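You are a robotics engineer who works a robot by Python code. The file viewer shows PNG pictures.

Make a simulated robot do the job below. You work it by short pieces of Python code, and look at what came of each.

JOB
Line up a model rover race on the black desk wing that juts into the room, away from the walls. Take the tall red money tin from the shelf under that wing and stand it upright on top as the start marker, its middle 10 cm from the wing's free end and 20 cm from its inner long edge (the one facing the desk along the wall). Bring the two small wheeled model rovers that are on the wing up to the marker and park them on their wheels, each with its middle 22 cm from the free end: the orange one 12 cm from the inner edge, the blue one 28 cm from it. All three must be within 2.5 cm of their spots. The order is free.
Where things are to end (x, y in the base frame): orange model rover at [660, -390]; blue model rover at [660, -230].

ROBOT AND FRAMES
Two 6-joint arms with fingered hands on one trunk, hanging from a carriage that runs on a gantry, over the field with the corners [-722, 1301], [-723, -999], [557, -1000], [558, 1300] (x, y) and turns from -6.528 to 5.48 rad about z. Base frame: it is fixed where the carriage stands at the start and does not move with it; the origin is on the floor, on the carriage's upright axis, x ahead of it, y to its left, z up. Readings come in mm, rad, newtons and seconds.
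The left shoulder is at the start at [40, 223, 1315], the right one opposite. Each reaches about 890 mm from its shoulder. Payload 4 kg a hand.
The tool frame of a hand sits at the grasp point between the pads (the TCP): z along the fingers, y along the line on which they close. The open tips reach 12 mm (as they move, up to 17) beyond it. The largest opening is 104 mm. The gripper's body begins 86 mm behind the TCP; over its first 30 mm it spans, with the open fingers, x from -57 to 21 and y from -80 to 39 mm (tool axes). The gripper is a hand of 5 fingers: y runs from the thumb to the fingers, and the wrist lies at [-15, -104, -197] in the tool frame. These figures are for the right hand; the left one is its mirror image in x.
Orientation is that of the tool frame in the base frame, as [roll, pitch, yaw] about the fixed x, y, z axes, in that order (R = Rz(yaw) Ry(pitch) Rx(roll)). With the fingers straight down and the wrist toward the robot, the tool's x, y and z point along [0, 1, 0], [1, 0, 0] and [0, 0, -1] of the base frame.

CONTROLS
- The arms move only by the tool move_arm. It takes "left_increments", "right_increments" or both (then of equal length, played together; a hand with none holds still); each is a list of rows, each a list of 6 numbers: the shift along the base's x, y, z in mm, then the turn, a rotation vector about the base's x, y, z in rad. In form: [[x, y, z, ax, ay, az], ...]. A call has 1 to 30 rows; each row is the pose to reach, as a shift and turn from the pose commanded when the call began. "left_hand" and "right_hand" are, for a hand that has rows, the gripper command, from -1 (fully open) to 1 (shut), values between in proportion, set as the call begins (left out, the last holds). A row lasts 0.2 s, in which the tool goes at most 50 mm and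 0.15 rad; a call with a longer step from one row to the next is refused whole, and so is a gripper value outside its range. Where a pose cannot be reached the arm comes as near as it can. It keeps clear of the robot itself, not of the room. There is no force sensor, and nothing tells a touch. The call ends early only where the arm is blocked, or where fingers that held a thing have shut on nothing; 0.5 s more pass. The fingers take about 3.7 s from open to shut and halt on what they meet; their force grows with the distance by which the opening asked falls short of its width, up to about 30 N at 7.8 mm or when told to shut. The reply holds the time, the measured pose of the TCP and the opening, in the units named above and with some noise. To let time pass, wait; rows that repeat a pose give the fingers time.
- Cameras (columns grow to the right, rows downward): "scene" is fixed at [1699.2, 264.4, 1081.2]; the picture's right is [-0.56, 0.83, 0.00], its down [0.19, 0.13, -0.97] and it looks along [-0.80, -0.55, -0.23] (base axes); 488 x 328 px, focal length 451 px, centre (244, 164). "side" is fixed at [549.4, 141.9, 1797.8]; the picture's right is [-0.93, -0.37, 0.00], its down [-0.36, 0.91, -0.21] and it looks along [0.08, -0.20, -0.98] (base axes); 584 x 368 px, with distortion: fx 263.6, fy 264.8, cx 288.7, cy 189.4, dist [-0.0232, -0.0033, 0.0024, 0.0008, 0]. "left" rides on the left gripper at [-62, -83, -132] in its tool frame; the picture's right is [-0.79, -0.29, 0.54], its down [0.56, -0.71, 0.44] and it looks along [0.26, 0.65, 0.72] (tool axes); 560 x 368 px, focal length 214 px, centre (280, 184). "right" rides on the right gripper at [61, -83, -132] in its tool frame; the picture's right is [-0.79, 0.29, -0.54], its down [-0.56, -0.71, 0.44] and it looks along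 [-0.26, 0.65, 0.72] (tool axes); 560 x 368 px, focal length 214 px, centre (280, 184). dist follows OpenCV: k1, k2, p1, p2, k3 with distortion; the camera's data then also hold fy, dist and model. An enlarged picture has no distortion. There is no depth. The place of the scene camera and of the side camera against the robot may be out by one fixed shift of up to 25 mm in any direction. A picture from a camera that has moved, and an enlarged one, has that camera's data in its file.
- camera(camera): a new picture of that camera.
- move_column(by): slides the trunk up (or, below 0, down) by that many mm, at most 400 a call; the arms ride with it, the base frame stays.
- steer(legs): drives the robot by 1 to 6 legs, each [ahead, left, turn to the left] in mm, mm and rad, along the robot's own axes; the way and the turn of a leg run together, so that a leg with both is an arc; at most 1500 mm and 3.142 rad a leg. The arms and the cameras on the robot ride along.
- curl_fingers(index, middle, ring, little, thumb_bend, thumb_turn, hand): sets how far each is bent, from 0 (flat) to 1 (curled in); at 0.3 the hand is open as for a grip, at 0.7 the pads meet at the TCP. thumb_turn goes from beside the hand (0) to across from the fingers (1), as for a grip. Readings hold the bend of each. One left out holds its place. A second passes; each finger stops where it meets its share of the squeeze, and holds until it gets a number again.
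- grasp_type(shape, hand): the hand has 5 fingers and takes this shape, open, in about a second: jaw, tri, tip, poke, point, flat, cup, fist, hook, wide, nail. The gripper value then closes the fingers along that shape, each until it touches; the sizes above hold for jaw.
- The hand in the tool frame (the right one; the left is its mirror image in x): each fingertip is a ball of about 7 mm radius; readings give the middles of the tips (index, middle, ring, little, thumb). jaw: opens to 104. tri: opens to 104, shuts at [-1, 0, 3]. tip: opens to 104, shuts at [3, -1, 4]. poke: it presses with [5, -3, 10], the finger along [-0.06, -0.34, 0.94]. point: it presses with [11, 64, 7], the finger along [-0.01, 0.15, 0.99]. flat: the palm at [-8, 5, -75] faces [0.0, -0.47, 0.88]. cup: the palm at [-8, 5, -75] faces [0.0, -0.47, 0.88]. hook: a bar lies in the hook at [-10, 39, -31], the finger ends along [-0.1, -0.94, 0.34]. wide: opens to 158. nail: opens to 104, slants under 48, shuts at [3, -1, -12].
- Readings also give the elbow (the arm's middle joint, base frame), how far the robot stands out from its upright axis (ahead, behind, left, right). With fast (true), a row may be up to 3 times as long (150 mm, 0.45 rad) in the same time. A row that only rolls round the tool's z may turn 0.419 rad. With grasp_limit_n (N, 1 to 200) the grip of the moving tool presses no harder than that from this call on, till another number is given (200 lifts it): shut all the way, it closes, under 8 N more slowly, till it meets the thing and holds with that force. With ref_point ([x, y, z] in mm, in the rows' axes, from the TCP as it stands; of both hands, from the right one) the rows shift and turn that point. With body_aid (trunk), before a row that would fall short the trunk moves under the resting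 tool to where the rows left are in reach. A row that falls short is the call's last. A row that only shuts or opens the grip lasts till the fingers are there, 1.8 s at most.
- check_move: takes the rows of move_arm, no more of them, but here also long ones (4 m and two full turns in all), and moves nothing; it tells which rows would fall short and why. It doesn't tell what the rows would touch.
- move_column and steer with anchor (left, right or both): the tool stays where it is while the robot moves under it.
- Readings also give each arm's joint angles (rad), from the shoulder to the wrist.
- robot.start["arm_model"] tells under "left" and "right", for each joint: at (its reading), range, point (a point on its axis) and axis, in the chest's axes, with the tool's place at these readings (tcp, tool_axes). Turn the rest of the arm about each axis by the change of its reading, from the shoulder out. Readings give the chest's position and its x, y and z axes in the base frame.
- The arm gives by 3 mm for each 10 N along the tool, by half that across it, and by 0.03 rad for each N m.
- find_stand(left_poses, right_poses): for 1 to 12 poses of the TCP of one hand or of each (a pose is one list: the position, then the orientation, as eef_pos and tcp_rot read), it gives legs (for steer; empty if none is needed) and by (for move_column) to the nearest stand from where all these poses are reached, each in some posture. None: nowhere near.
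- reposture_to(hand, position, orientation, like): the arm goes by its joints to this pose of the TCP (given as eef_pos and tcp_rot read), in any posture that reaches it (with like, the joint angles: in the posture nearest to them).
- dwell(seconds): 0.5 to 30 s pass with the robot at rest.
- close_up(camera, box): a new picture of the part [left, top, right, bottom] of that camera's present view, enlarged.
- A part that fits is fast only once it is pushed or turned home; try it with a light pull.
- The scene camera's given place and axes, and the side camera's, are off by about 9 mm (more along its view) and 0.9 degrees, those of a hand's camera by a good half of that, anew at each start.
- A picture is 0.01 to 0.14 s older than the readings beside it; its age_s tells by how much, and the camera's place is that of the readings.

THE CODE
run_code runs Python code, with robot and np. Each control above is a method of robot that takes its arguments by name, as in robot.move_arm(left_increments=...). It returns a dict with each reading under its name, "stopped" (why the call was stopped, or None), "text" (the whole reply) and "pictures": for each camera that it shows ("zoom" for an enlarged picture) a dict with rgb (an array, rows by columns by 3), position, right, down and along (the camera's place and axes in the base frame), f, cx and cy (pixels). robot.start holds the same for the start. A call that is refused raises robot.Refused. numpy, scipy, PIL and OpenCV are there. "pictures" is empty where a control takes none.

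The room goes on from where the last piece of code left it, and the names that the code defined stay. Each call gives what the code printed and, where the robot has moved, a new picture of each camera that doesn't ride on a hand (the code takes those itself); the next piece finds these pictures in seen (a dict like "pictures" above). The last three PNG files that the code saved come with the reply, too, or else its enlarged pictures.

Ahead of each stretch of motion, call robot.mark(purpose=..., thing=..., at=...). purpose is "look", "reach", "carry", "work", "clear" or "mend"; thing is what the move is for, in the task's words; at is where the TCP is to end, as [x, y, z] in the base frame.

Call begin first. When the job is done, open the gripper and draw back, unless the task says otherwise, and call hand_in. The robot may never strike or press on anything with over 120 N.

Request:
begin()

```text
The code runs in /workdir/runs/start0.
clock: 0.0
left_eef_pos: [592.4, 425.2, 965.6]
left_tcp_rot: [-3.141, 0.001, 1.57]
left_gripper_width: 103.5
left_shape: jaw
left_bend: [0.3, 0.3, 0.3, 0.3, 0.3, 0.98]
left_fingertips: [[-12.0, 57.8, 2.4], [9.5, 59.5, 4.1], [30.8, 59.2, 0.2], [55.3, 55.6, -18.6], [-0.2, -59.3, 2.1]]
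left_joint angles: [0.436, 0.44, 0.0, 1.609, 0.438, -1.395, 0.017]
left_elbow: [197.0, 369.2, 1045.7]
right_eef_pos: [330.7, -364.7, 922.5]
right_tcp_rot: [3.14, 0.0, 1.571]
right_gripper_width: 103.8
right_shape: jaw
right_bend: [0.3, 0.3, 0.3, 0.3, 0.3, 0.98]
right_fingertips: [[11.2, 58.2, 3.0], [-9.5, 59.8, 4.0], [-30.5, 59.2, 0.5], [-54.8, 54.3, -18.0], [0.7, -58.7, 2.1]]
right_joint angles: [-0.738, 1.047, 0.0, 2.4, 0.201, -0.932, 0.918]
right_elbow: [-52.9, -520.6, 1165.8]
trunk travel left (down, up): [-728.0, 72.0]
robot x, y, heading: [-2.1, -2.6, 0.001]
stands out: [668.0, 132.0, 487.0, 603.0]
chest position: [-0.9, -0.2, 1314.7]
chest axes: [[1.0, 0.0, 0.0], [0.0, 1.0, 0.0], [0.0, 0.0, 1.0]]
at 0 s; pictures: scene, side
```

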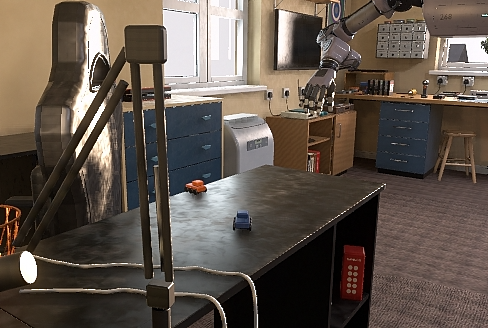

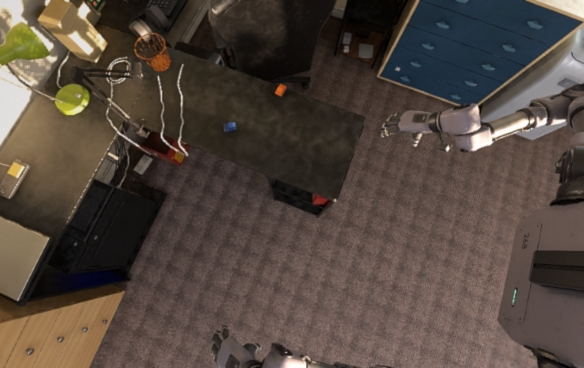

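```python
import numpy as np
from PIL import Image
S=robot.start
print(S.keys())
for k,v in S['pictures'].items():
    print(k,{a:b for a,b in v.items() if a!='rgb'})
print(S['arm_model'])
def save(p,name,sc=1):
    im=Image.fromarray(np.asarray(p['rgb']).astype(np.uint8))
    if sc!=1: im=im.resize((int(im.width*sc),int(im.height*sc)),Image.LANCZOS)
    im.save(name)
save(S['pictures']['scene'],'a.png',2.5)
save(S['pictures']['side'],'b.png',2.5)
```

```text
dict_keys(['stopped', 'text', 'clock', 'left_eef_pos', 'left_tcp_rot', 'left_gripper_width', 'left_shape', 'left_bend', 'left_fingertips', 'left_joint angles', 'left_elbow', 'right_eef_pos', 'right_tcp_rot', 'right_gripper_width', 'right_shape', 'right_bend', 'right_fingertips', 'right_joint angles', 'right_elbow', 'trunk travel left (down, up)', 'robot x, y, heading', 'stands out', 'chest position', 'chest axes', 'pictures', 'arm_model'])
scene {'position': array([1699.2,  264.4, 1081.2]), 'right': array([-0.5648,  0.8253,  0.    ]), 'down': array([ 0.1857,  0.1271, -0.9744]), 'along': array([-0.8041, -0.5503, -0.225 ]), 'f': 450.6, 'cx': 244.0, 'cy': 164.0, 'age_s': 0.05}
right {'position': array([ 248.4, -302.3, 1053.6]), 'right': array([ 0.2889, -0.7893,  0.5417]), 'down': array([-0.7057, -0.5579, -0.4366]), 'along': array([ 0.6469, -0.2563, -0.7182]), 'f': 213.5, 'cx': 280.0, 'cy': 184.0, 'age_s': 0.04}
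left {'position': array([ 508.8,  363. , 1096. ]), 'right': array([-0.2875, -0.7896, -0.5421]), 'down': array([-0.7065,  0.5571, -0.4366]), 'along': array([ 0.6468,  0.2574, -0.718 ]), 'f': 213.5, 'cx': 280.0, 'cy': 184.0, 'age_s': 0.055}
side {'position': array([ 549.4,  141.9, 1797.8]), 'right': array([-0.9309, -0.3653,  0.    ]), 'down': array([-0.3568,  0.9093, -0.2143]), 'along': array([ 0.0783, -0.1995, -0.9768]), 'f': 263.6, 'cx': 288.7, 'cy': 189.4, 'fy': 264.8, 'dist': array([-0.0232, -0.0033,  0.0024,  0.0008,  0.    ]), 'model': 'radial', 'age_s': 0.079}
{'left': {'at': [0.43563, 0.43982, 0.0, 1.60989, 0.4372, -1.39522, 0.01763], 'range': [[-1.15192, 2.96706], [-0.40143, 2.56563], [0.0, 0.0], [0.03491, 2.51327], [-2.86234, 2.86234], [-2.00713, 2.00713], [-3.00197, 3.00197]], 'point': [[40.0, 152.4, 0.0], [40.0, 223.0, 0.0], [79.4, 267.0, -84.7], [198.8, 369.5, -269.5], [299.5, 380.8, -249.0], [487.5, 439.8, -153.1], [520.7, 439.8, -197.0]], 'axis': [[0.0, -1.0, 0.0], [0.9066, 0.0, 0.422], [0.0, 0.0, 0.0], [0.1797, -0.9048, -0.386], [-0.891, 0.0166, -0.4537], [-0.0138, -0.9999, -0.0096], [-0.6024, 0.0006, 0.7982]], 'slides': [False, False, False, False, False, False, False], 'tcp': [592.1, 424.7, -350.2], 'tool_axes': [[-0.0003, 1.0, -0.001], [1.0, 0.0003, 0.0008], [0.0008, -0.001, -1.0]]}, 'right': {'at': [-0.7388, 1.0465, 0.0, 2.4, 0.20159, -0.9327, 0.91787], 'range': [[-1.15192, 2.96706], [-0.40143, 2.56563], [0.0, 0.0], [0.03491, 2.51327], [-2.86234, 2.86234], [-2.00713, 2.00713], [-3.00197, 3.00197]], 'point': [[40.0, -152.3, 0.0], [40.0, -223.0, 0.0], [5.2, -312.4, -38.2], [-53.6, -520.9, -147.7], [29.9, -475.5, -188.3], [226.7, -379.4, -196.6], [259.8, -379.4, -240.6]], 'axis': [[0.0, -1.0, 0.0], [-0.7393, 0.0, 0.6734], [0.0, 0.0, 0.0], [0.5829, -0.5006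, 0.64], [0.7479, 0.6383, -0.1819], [0.6347, -0.6075, 0.4776], [0.6016, 0.0005, -0.7988]], 'slides': [False, False, False, False, False, False, False], 'tcp': [331.1, -364.3, -393.9], 'tool_axes': [[-0.0003, 1.0, 0.0005], [1.0, 0.0003, -0.0003], [-0.0003, 0.0005, -1.0]]}}
at 0 s; pictures: a.png, b.png
```

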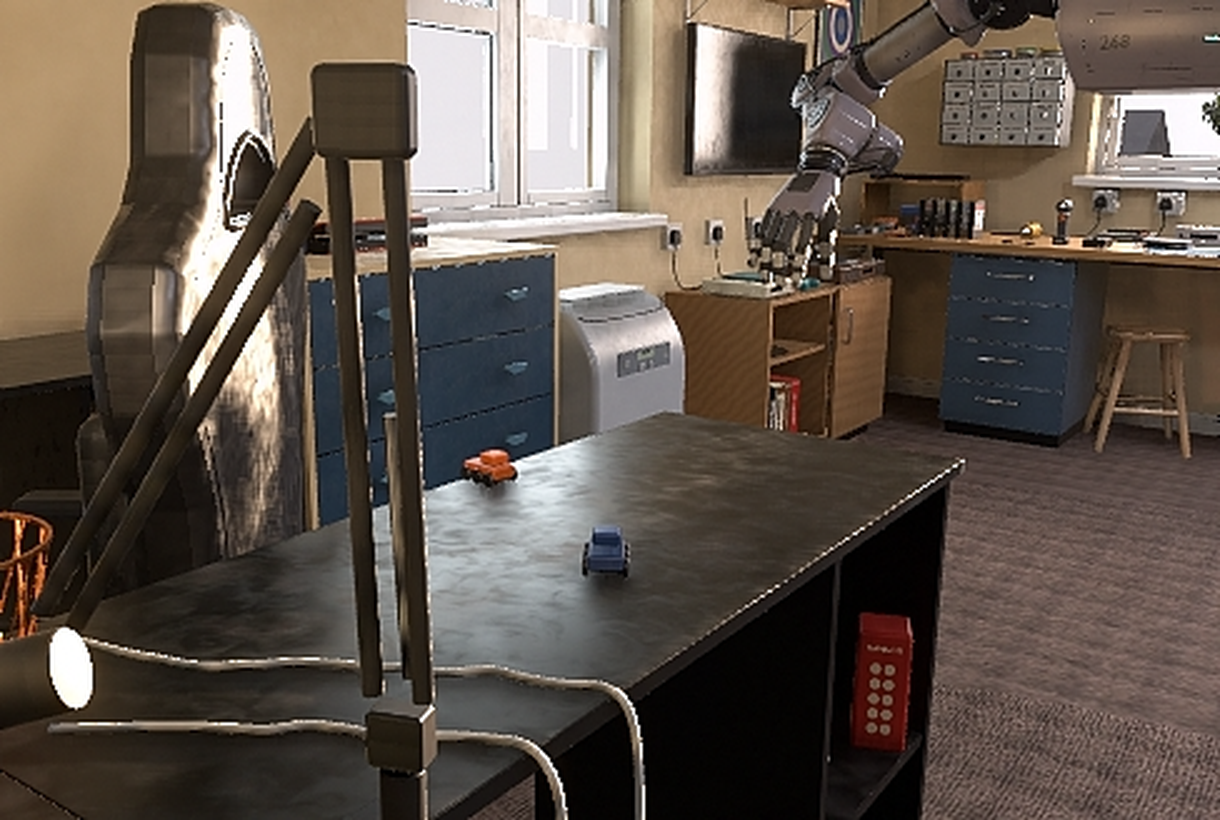

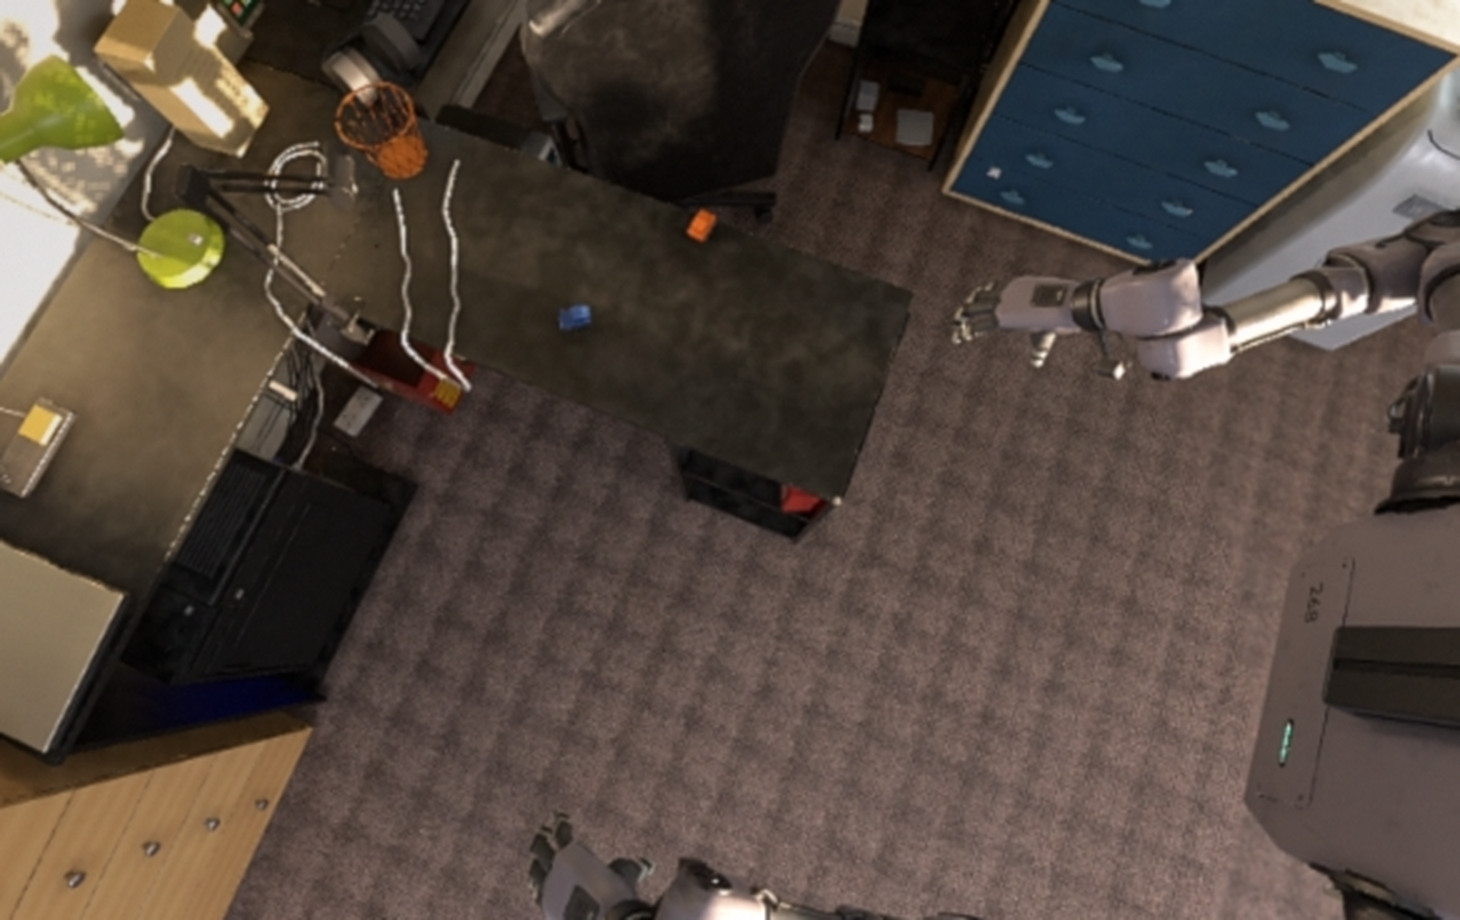

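```python
save(S['pictures']['right'],'a.png',2)
save(S['pictures']['left'],'b.png',2)
z=robot.close_up(camera='scene',box=[310,170,420,328]); Z1=z['pictures']['zoom']
print({a:b for a,b in Z1.items() if a!='rgb'},Z1['rgb'].shape)
save(Z1,'c.png')
```

```text
{'position': array([1699.2,  264.4, 1081.2]), 'right': array([-0.5648,  0.8253,  0.    ]), 'down': array([ 0.1857,  0.1271, -0.9744]), 'along': array([-0.8041, -0.5503, -0.225 ]), 'f': 935.4, 'cx': -7.2, 'cy': -12.5, 'age_s': 0.05} (328, 488, 3)
at 0 s; pictures: a.png, b.png, c.png
```

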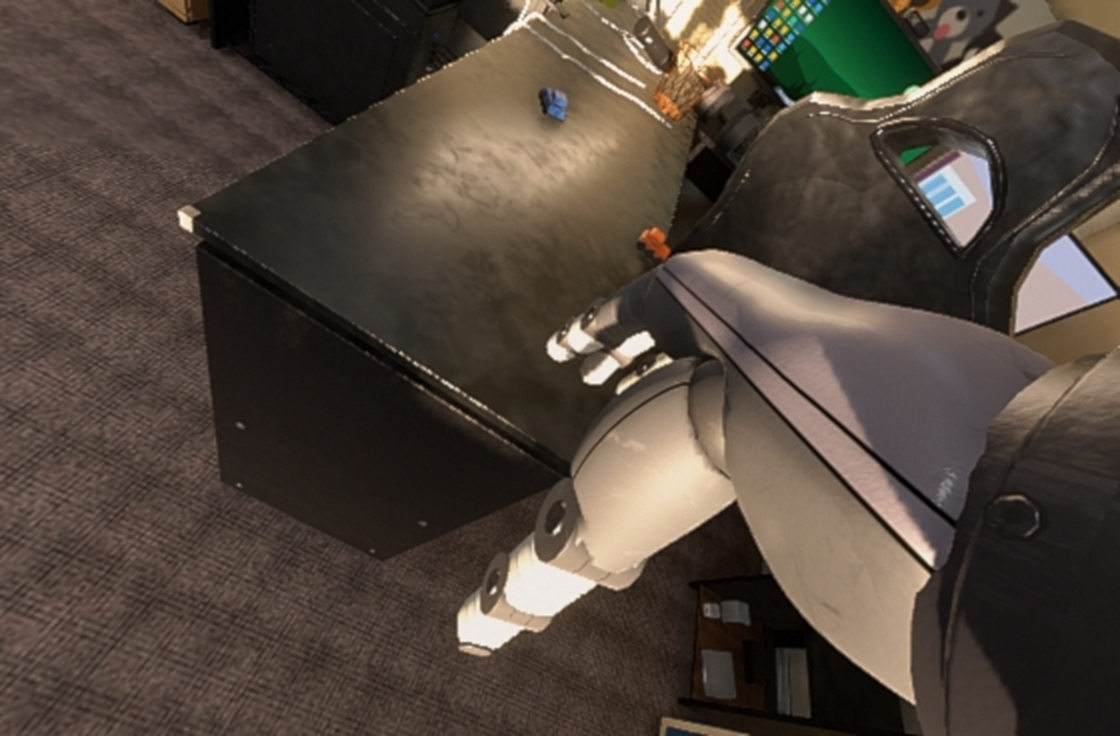

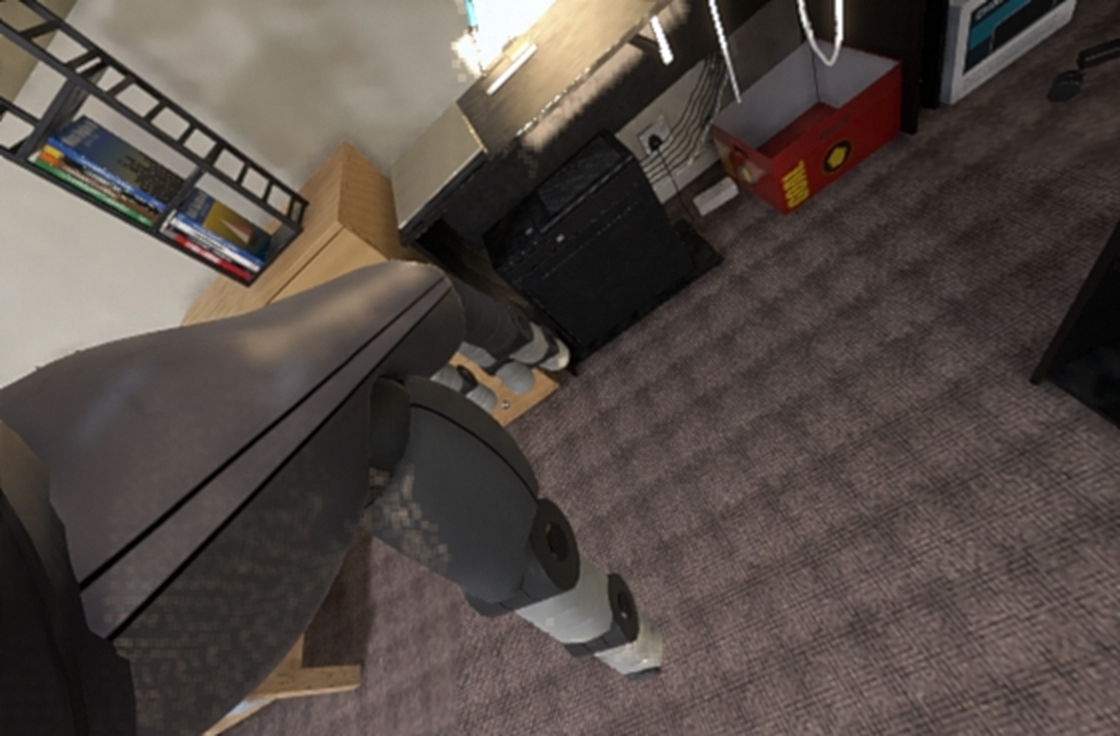

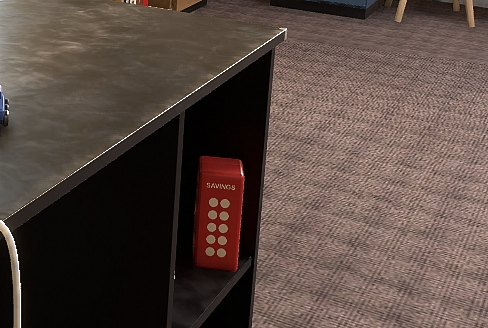

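```python
import cv2
from scipy.spatial.transform import Rotation as Rot
def ray(p,u,v):
    fy=p.get('fy',p['f'])
    x=(u-p['cx'])/p['f']; y=(v-p['cy'])/fy
    if p.get('dist') is not None:
        K=np.array([[p['f'],0,p['cx']],[0,fy,p['cy']],[0,0,1]])
        x,y=cv2.undistortPoints(np.array([[[u,v]]],float),K,np.array(p['dist'],float)).ravel()
    d=x*np.array(p['right'])+y*np.array(p['down'])+np.array(p['along'])
    return np.array(p['position'],float),d/np.linalg.norm(d)
def proj(p,X):
    d=np.array(X,float)-p['position']
    z=d@p['along']; x=d@p['right']/z; y=d@p['down']/z
    if p.get('dist') is not None:
        k1,k2,p1,p2,k3=p['dist']; r2=x*x+y*y; s=1+k1*r2+k2*r2*r2+k3*r2**3
        x,y=x*s+2*p1*x*y+p2*(r2+2*x*x), y*s+p1*(r2+2*y*y)+2*p2*x*y
    return np.array([p['cx']+p['f']*x,p['cy']+p.get('fy',p['f'])*y])
def onplane(p,u,v,val,ax=2):
    o,d=ray(p,u,v); return o+d*(val-o[ax])/d[ax]
def tri(*obs):
    A=np.zeros((3,3));b=np.zeros(3);R=[]
    for p,u,v in obs:
        o,d=ray(p,u,v);M=np.eye(3)-np.outer(d,d);A+=M;b+=M@o;R.append((o,M))
    X=np.linalg.solve(A,b)
    return X.round(1),[round(float(np.linalg.norm(M@(X-o))),1) for o,M in R]
def zoom(cam,box):
    return robot.close_up(camera=cam,box=box)['pictures']['zoom']
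def gam(p,g=0.5):
    q=dict(p); q['rgb']=(255*(np.asarray(p['rgb'])/255.)**g).astype(np.uint8); return q
Zs_tin=zoom('scene',[305,235,410,310])
Zd_tin=zoom('side',[260,165,357,226])
Zs_shelf=zoom('scene',[280,170,420,328])
save(gam(Zs_tin,.6),'a.png',2);save(gam(Zd_tin,.6),'b.png',2);save(gam(Zs_shelf,.45),'c.png',2)
for z in (Zs_tin,Zd_tin,Zs_shelf): print(z['f'],z['cx'],z['cy'],z['rgb'].shape,z.get('fy'),z.get('dist'))
```

```text
1970.6 -252.4 -310.5 (328, 488, 3) None None
1583.9 172.5 149.6 (372, 584, 3) None None
935.4 23.9 -12.5 (328, 488, 3) None None
at 0 s; pictures: a.png, b.png, c.png
```

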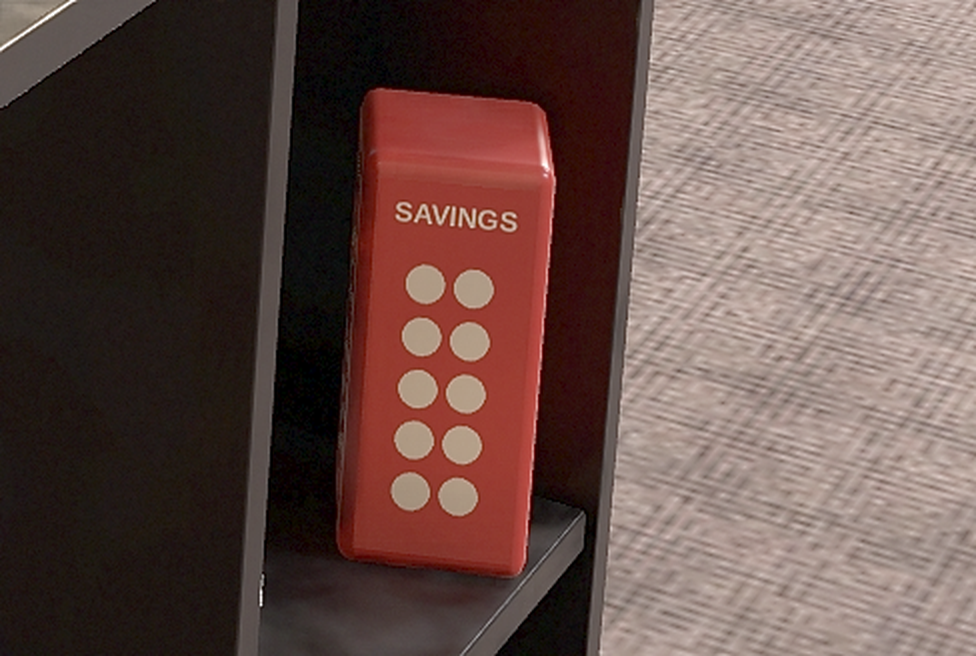

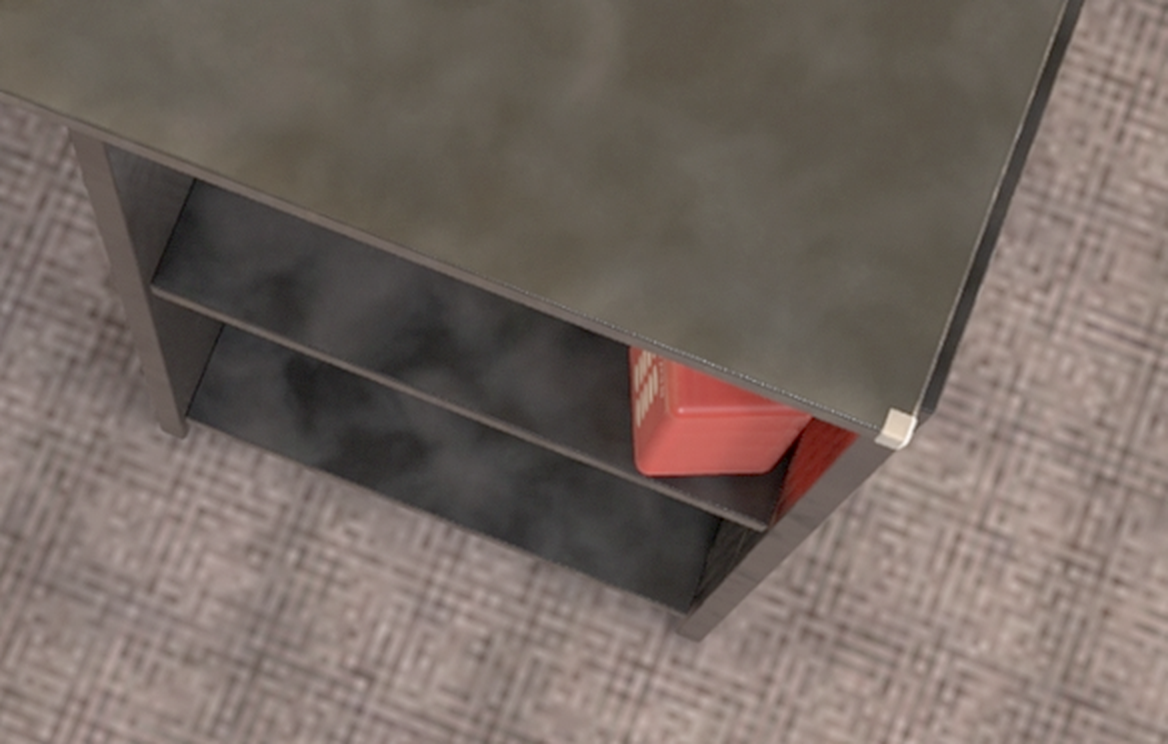

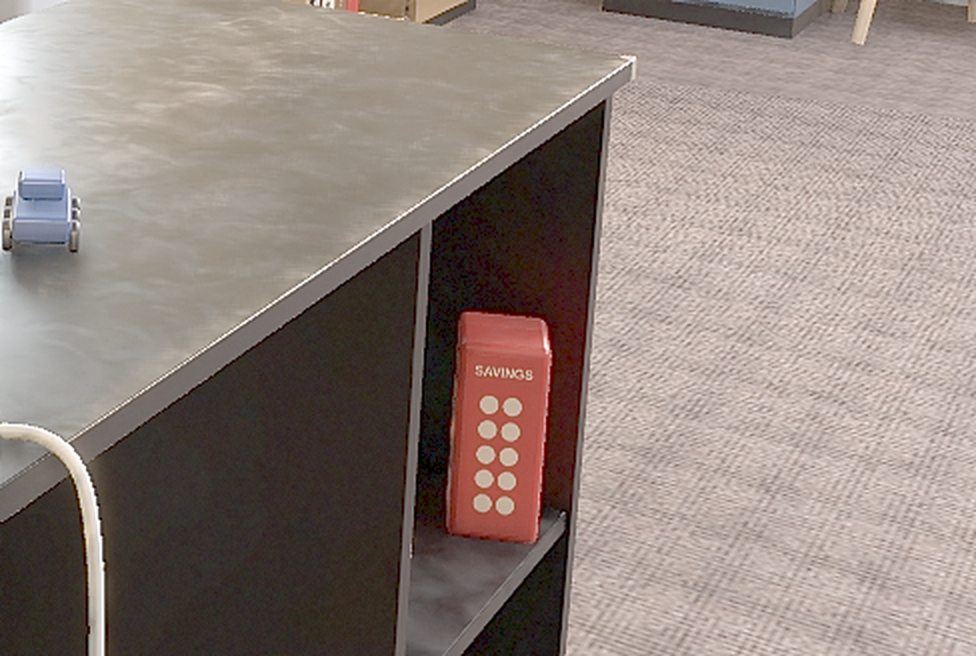

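```python
P=S['pictures']
print('corner',tri((Zs_shelf,635/2,58/2),(Zd_tin,910/2,430/2)))
print('corner3',tri((Zs_shelf,635/2,58/2),(Zd_tin,910/2,430/2),(P['right'],180/2,212/2)))
print('shelf corner',tri((Zs_tin,583/2,515/2),(Zd_tin,768/2,525/2)))
print('tin bot',tri((Zs_tin,524/2,575/2),(Zd_tin,640/2,473/2)))
print('tin top',tri((Zs_tin,549/2,172/2),(Zd_tin,680/2,411/2)))
print('far corner',tri((P['scene'],665/2.5,412/2.5),(P['side'],912/2.5,293/2.5)))
print('blue',tri((P['scene'],606/2.5,550/2.5),(P['side'],575/2.5,318/2.5),(P['right'],554/2,104/2)))
print('orange',tri((P['scene'],490/2.5,467/2.5),(P['side'],701/2.5,226/2.5),(P['right'],655/2,243/2)))
Zd_b=zoom('side',[200,108,260,146]);Zd_o=zoom('side',[250,72,310,110])
Zs_b=zoom('scene',[212,200,272,240]);Zs_o=zoom('scene',[166,167,226,207])
Zr_b=zoom('right',[247,32,307,72]);Zr_o=zoom('right',[297,101,357,141])
def cat(ps,name,sc=1,g=1):
    ims=[np.asarray(gam(p,g)['rgb']) for p in ps]
    h=max(i.shape[0] for i in ims)
    ims=[np.pad(i,((0,h-i.shape[0]),(0,0),(0,0))) for i in ims]
    save({'rgb':np.hstack(ims)},name,sc); print([i.shape for i in ims])
cat([Zd_b,Zd_o],'a.png',1,.7);cat([Zs_b,Zs_o],'b.png',1,.7);cat([Zr_b,Zr_o],'c.png',1,.7)
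```

```text
corner (array([ 439. , -104.4,  733.7]), [1.1, 1.1])
corner3 (array([ 442.3, -104. ,  736.2]), [1.4, 3.5, 3.2])
shelf corner (array([ 448.6, -124.8,  383. ]), [5.1, 5.1])
tin bot (array([ 510.5, -124.3,  389.6]), [4.6, 4.6])
tin top (array([ 508.2, -126.3,  534.5]), [3.8, 3.8])
far corner (array([ 442.3, -502.8,  737.2]), [3.4, 3.4])
blue (array([ 967.6, -236.4,  752.9]), [5.0, 3.1, 2.9])
orange (array([ 833. , -475.7,  755.9]), [4.6, 2.3, 2.8])
[(372, 584, 3), (372, 584, 3)]
[(328, 488, 3), (328, 488, 3)]
[(368, 560, 3), (368, 560, 3)]
at 0 s; pictures: a.png, b.png, c.png
```

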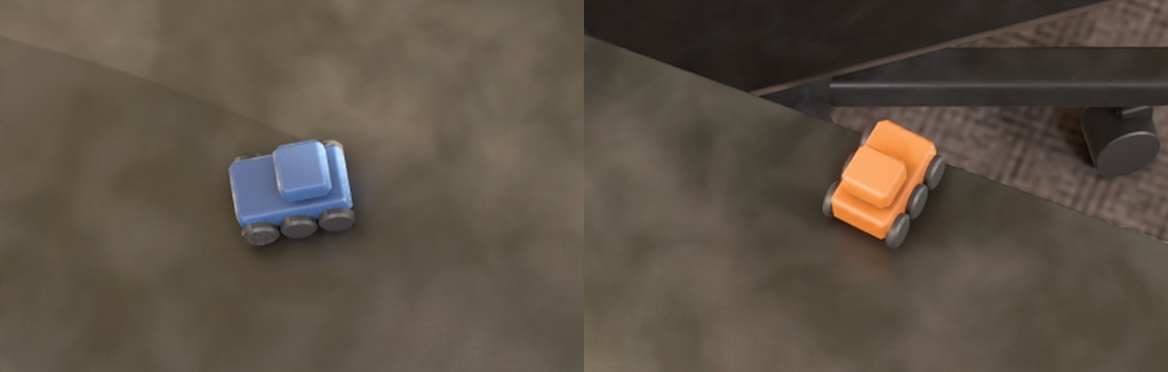

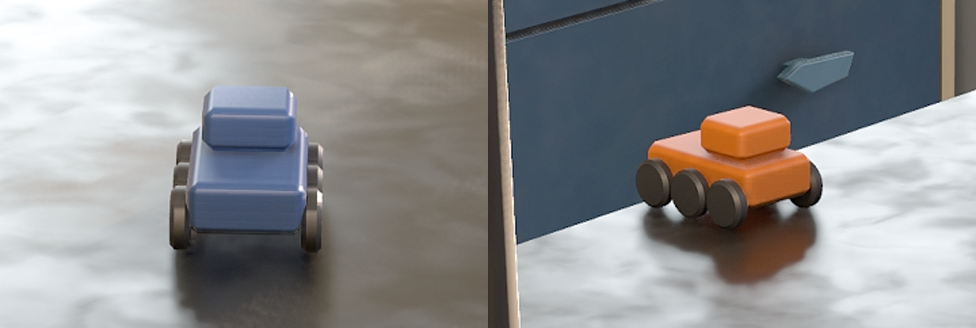

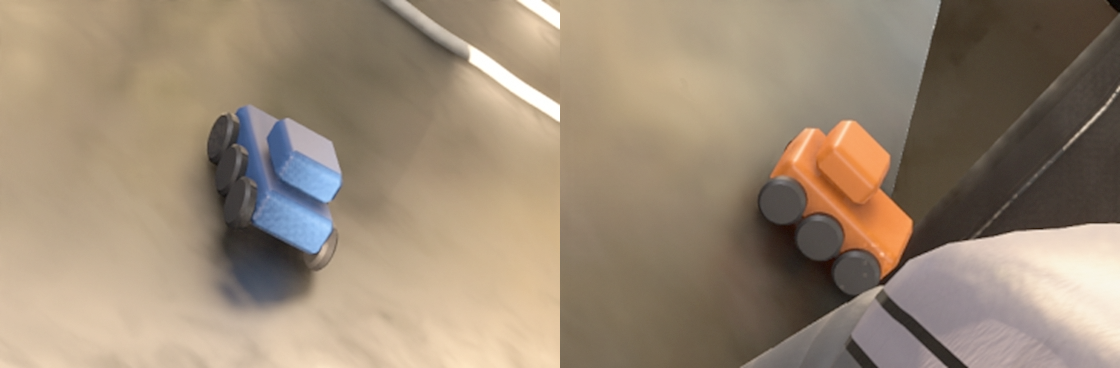

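```python
def zc(cam,X=None,uv=None,k=6):
    p=robot.camera(camera=cam)['pictures'][cam]
    if uv is None: uv=proj(p,X)
    H,W=p['rgb'].shape[:2]; w,h=W/k/2,H/k/2
    u=min(max(uv[0],w),W-w); v=min(max(uv[1],h),H-h)
    return zoom(cam,[int(round(u-w)),int(round(v-h)),int(round(u+w)),int(round(v+h))])
def Rm(rpy): return Rot.from_euler('xyz',rpy).as_matrix()
def tips(r,h): return np.array(r[h+'_eef_pos'])+np.array(r[h+'_fingertips'])@Rm(r[h+'_tcp_rot']).T
def draw(p,pts,col=(0,255,0),r=3):
    q=dict(p); im=np.ascontiguousarray(np.asarray(p['rgb']).copy())
    for X in pts:
        u,v=proj(p,X)
        if abs(u)<5000 and abs(v)<5000: cv2.circle(im,(int(round(u-.5)),int(round(v-.5))),r,col,1)
    q['rgb']=im; return q
TR=tips(S,'right');TL=tips(S,'left')
Zs_r=zc('scene',TR.mean(0));Zd_r=zc('side',TR.mean(0));Zd_l=zc('side',TL.mean(0))
save(gam(draw(Zs_r,TR),.7),'a.png',2);save(gam(draw(Zd_r,TR),.7),'b.png',2);save(gam(draw(Zd_l,TL),.7),'c.png',2)
```

```text
at 0 s; pictures: a.png, b.png, c.png
```

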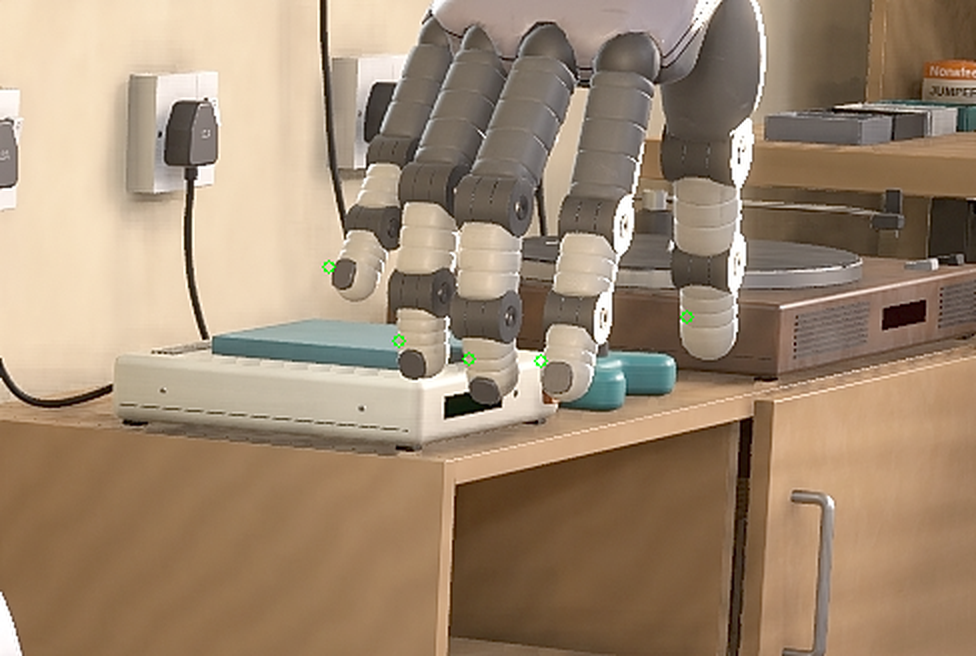

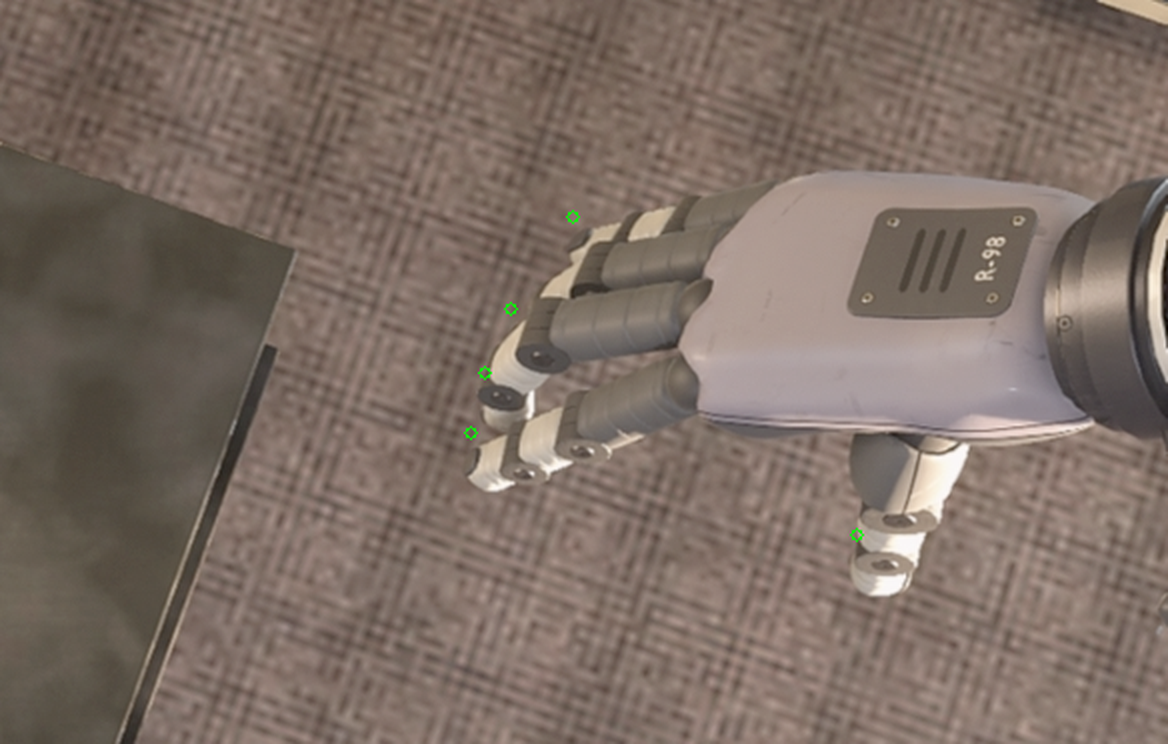

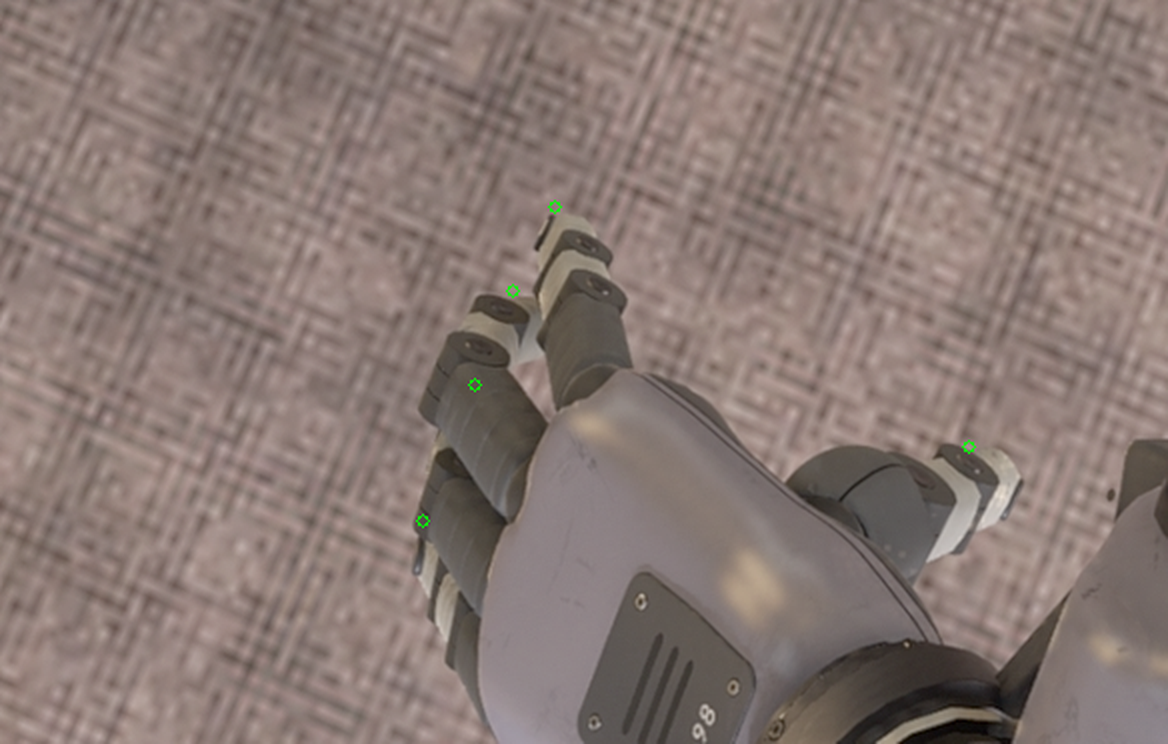

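```python
A0=[440,-110,735];B0=[440,-510,735]
Zs_A=zc('scene',A0);Zs_B=zc('scene',B0);Zd_A=zc('side',A0);Zd_B=zc('side',B0);Zr_A=zc('right',A0);Zr_T=zc('right',TR[4])
cat([draw(Zs_A,[A0]),draw(Zs_B,[B0])],'a.png',1.5,.6);cat([draw(Zd_A,[A0]),draw(Zd_B,[B0])],'b.png',1.25,.6);cat([draw(Zr_A,[A0]),draw(Zr_T,TR)],'c.png',1.25,.6)
```

```text
[(328, 488, 3), (328, 488, 3)]
[(372, 584, 3), (372, 584, 3)]
[(368, 560, 3), (368, 560, 3)]
at 0 s; pictures: a.png, b.png, c.png
```

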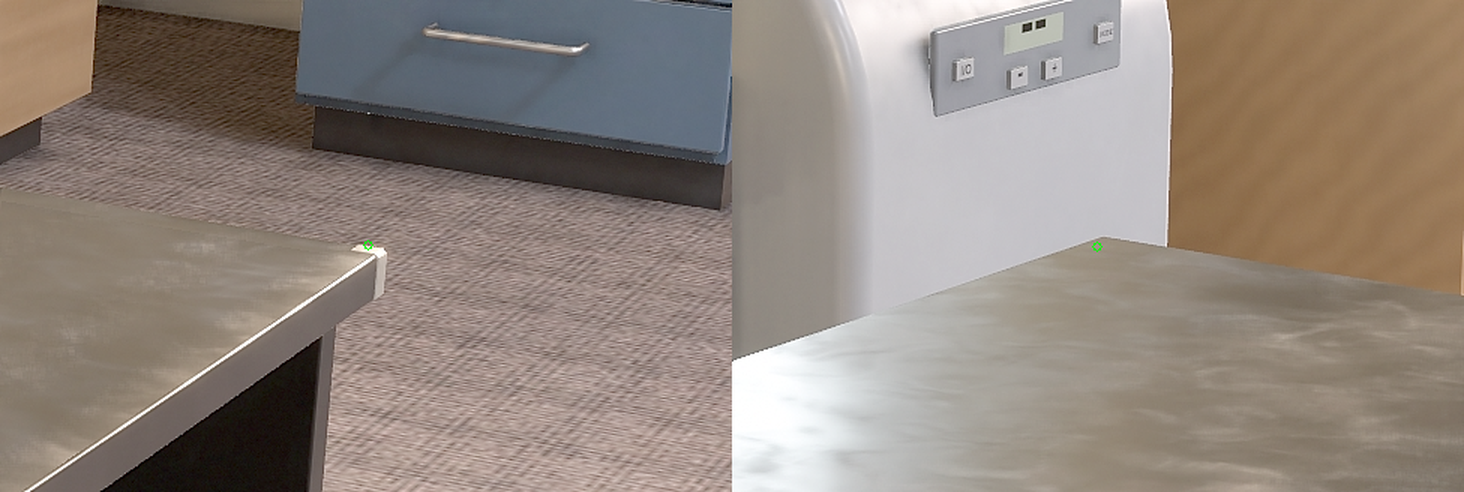

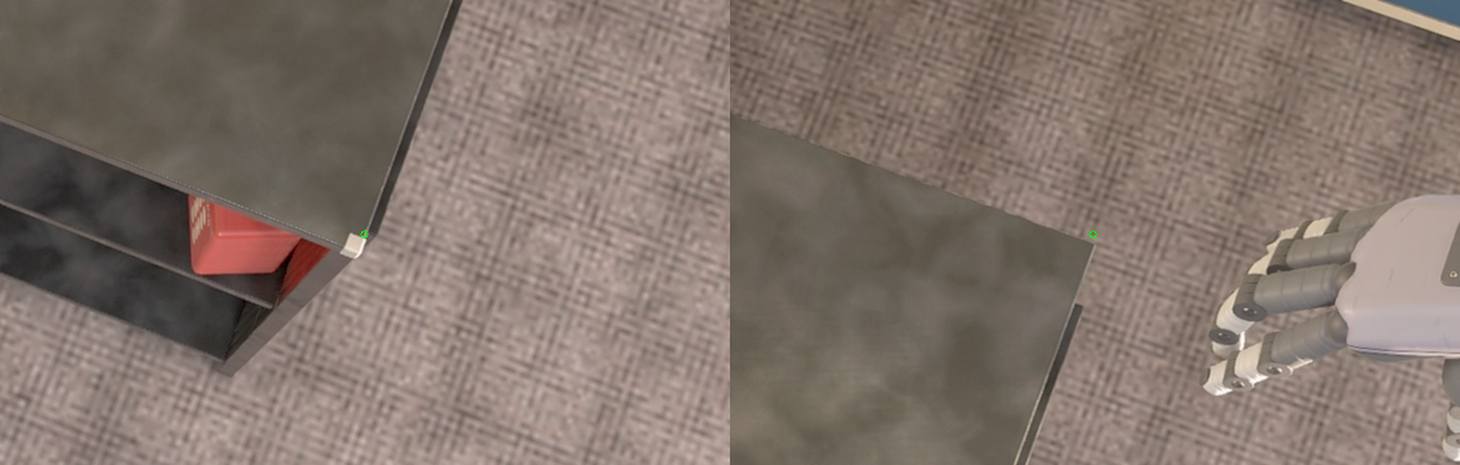

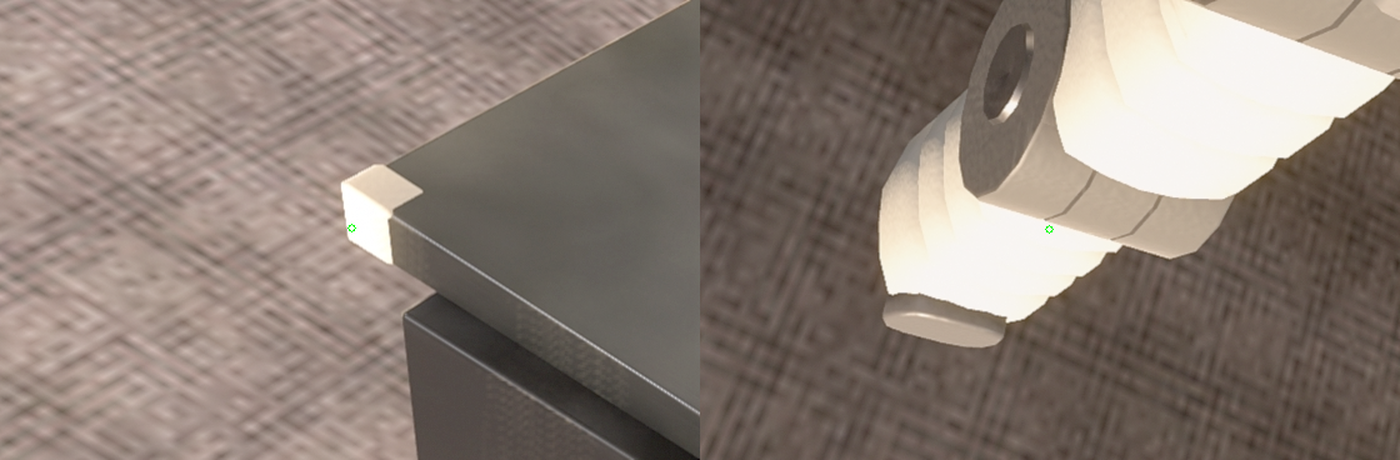

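```python
Zr_I=zc('right',TR[0],k=4)
Zd_E=zc('side',[1000,-110,735],k=4)
Zs_E=zc('scene',[1000,-110,735],k=4)
save(gam(draw(Zr_I,TR),.7),'a.png',2);save(gam(Zd_E,.6),'b.png',2);save(gam(Zs_E,.6),'c.png',2)
```

```text
at 0 s; pictures: a.png, b.png, c.png
```

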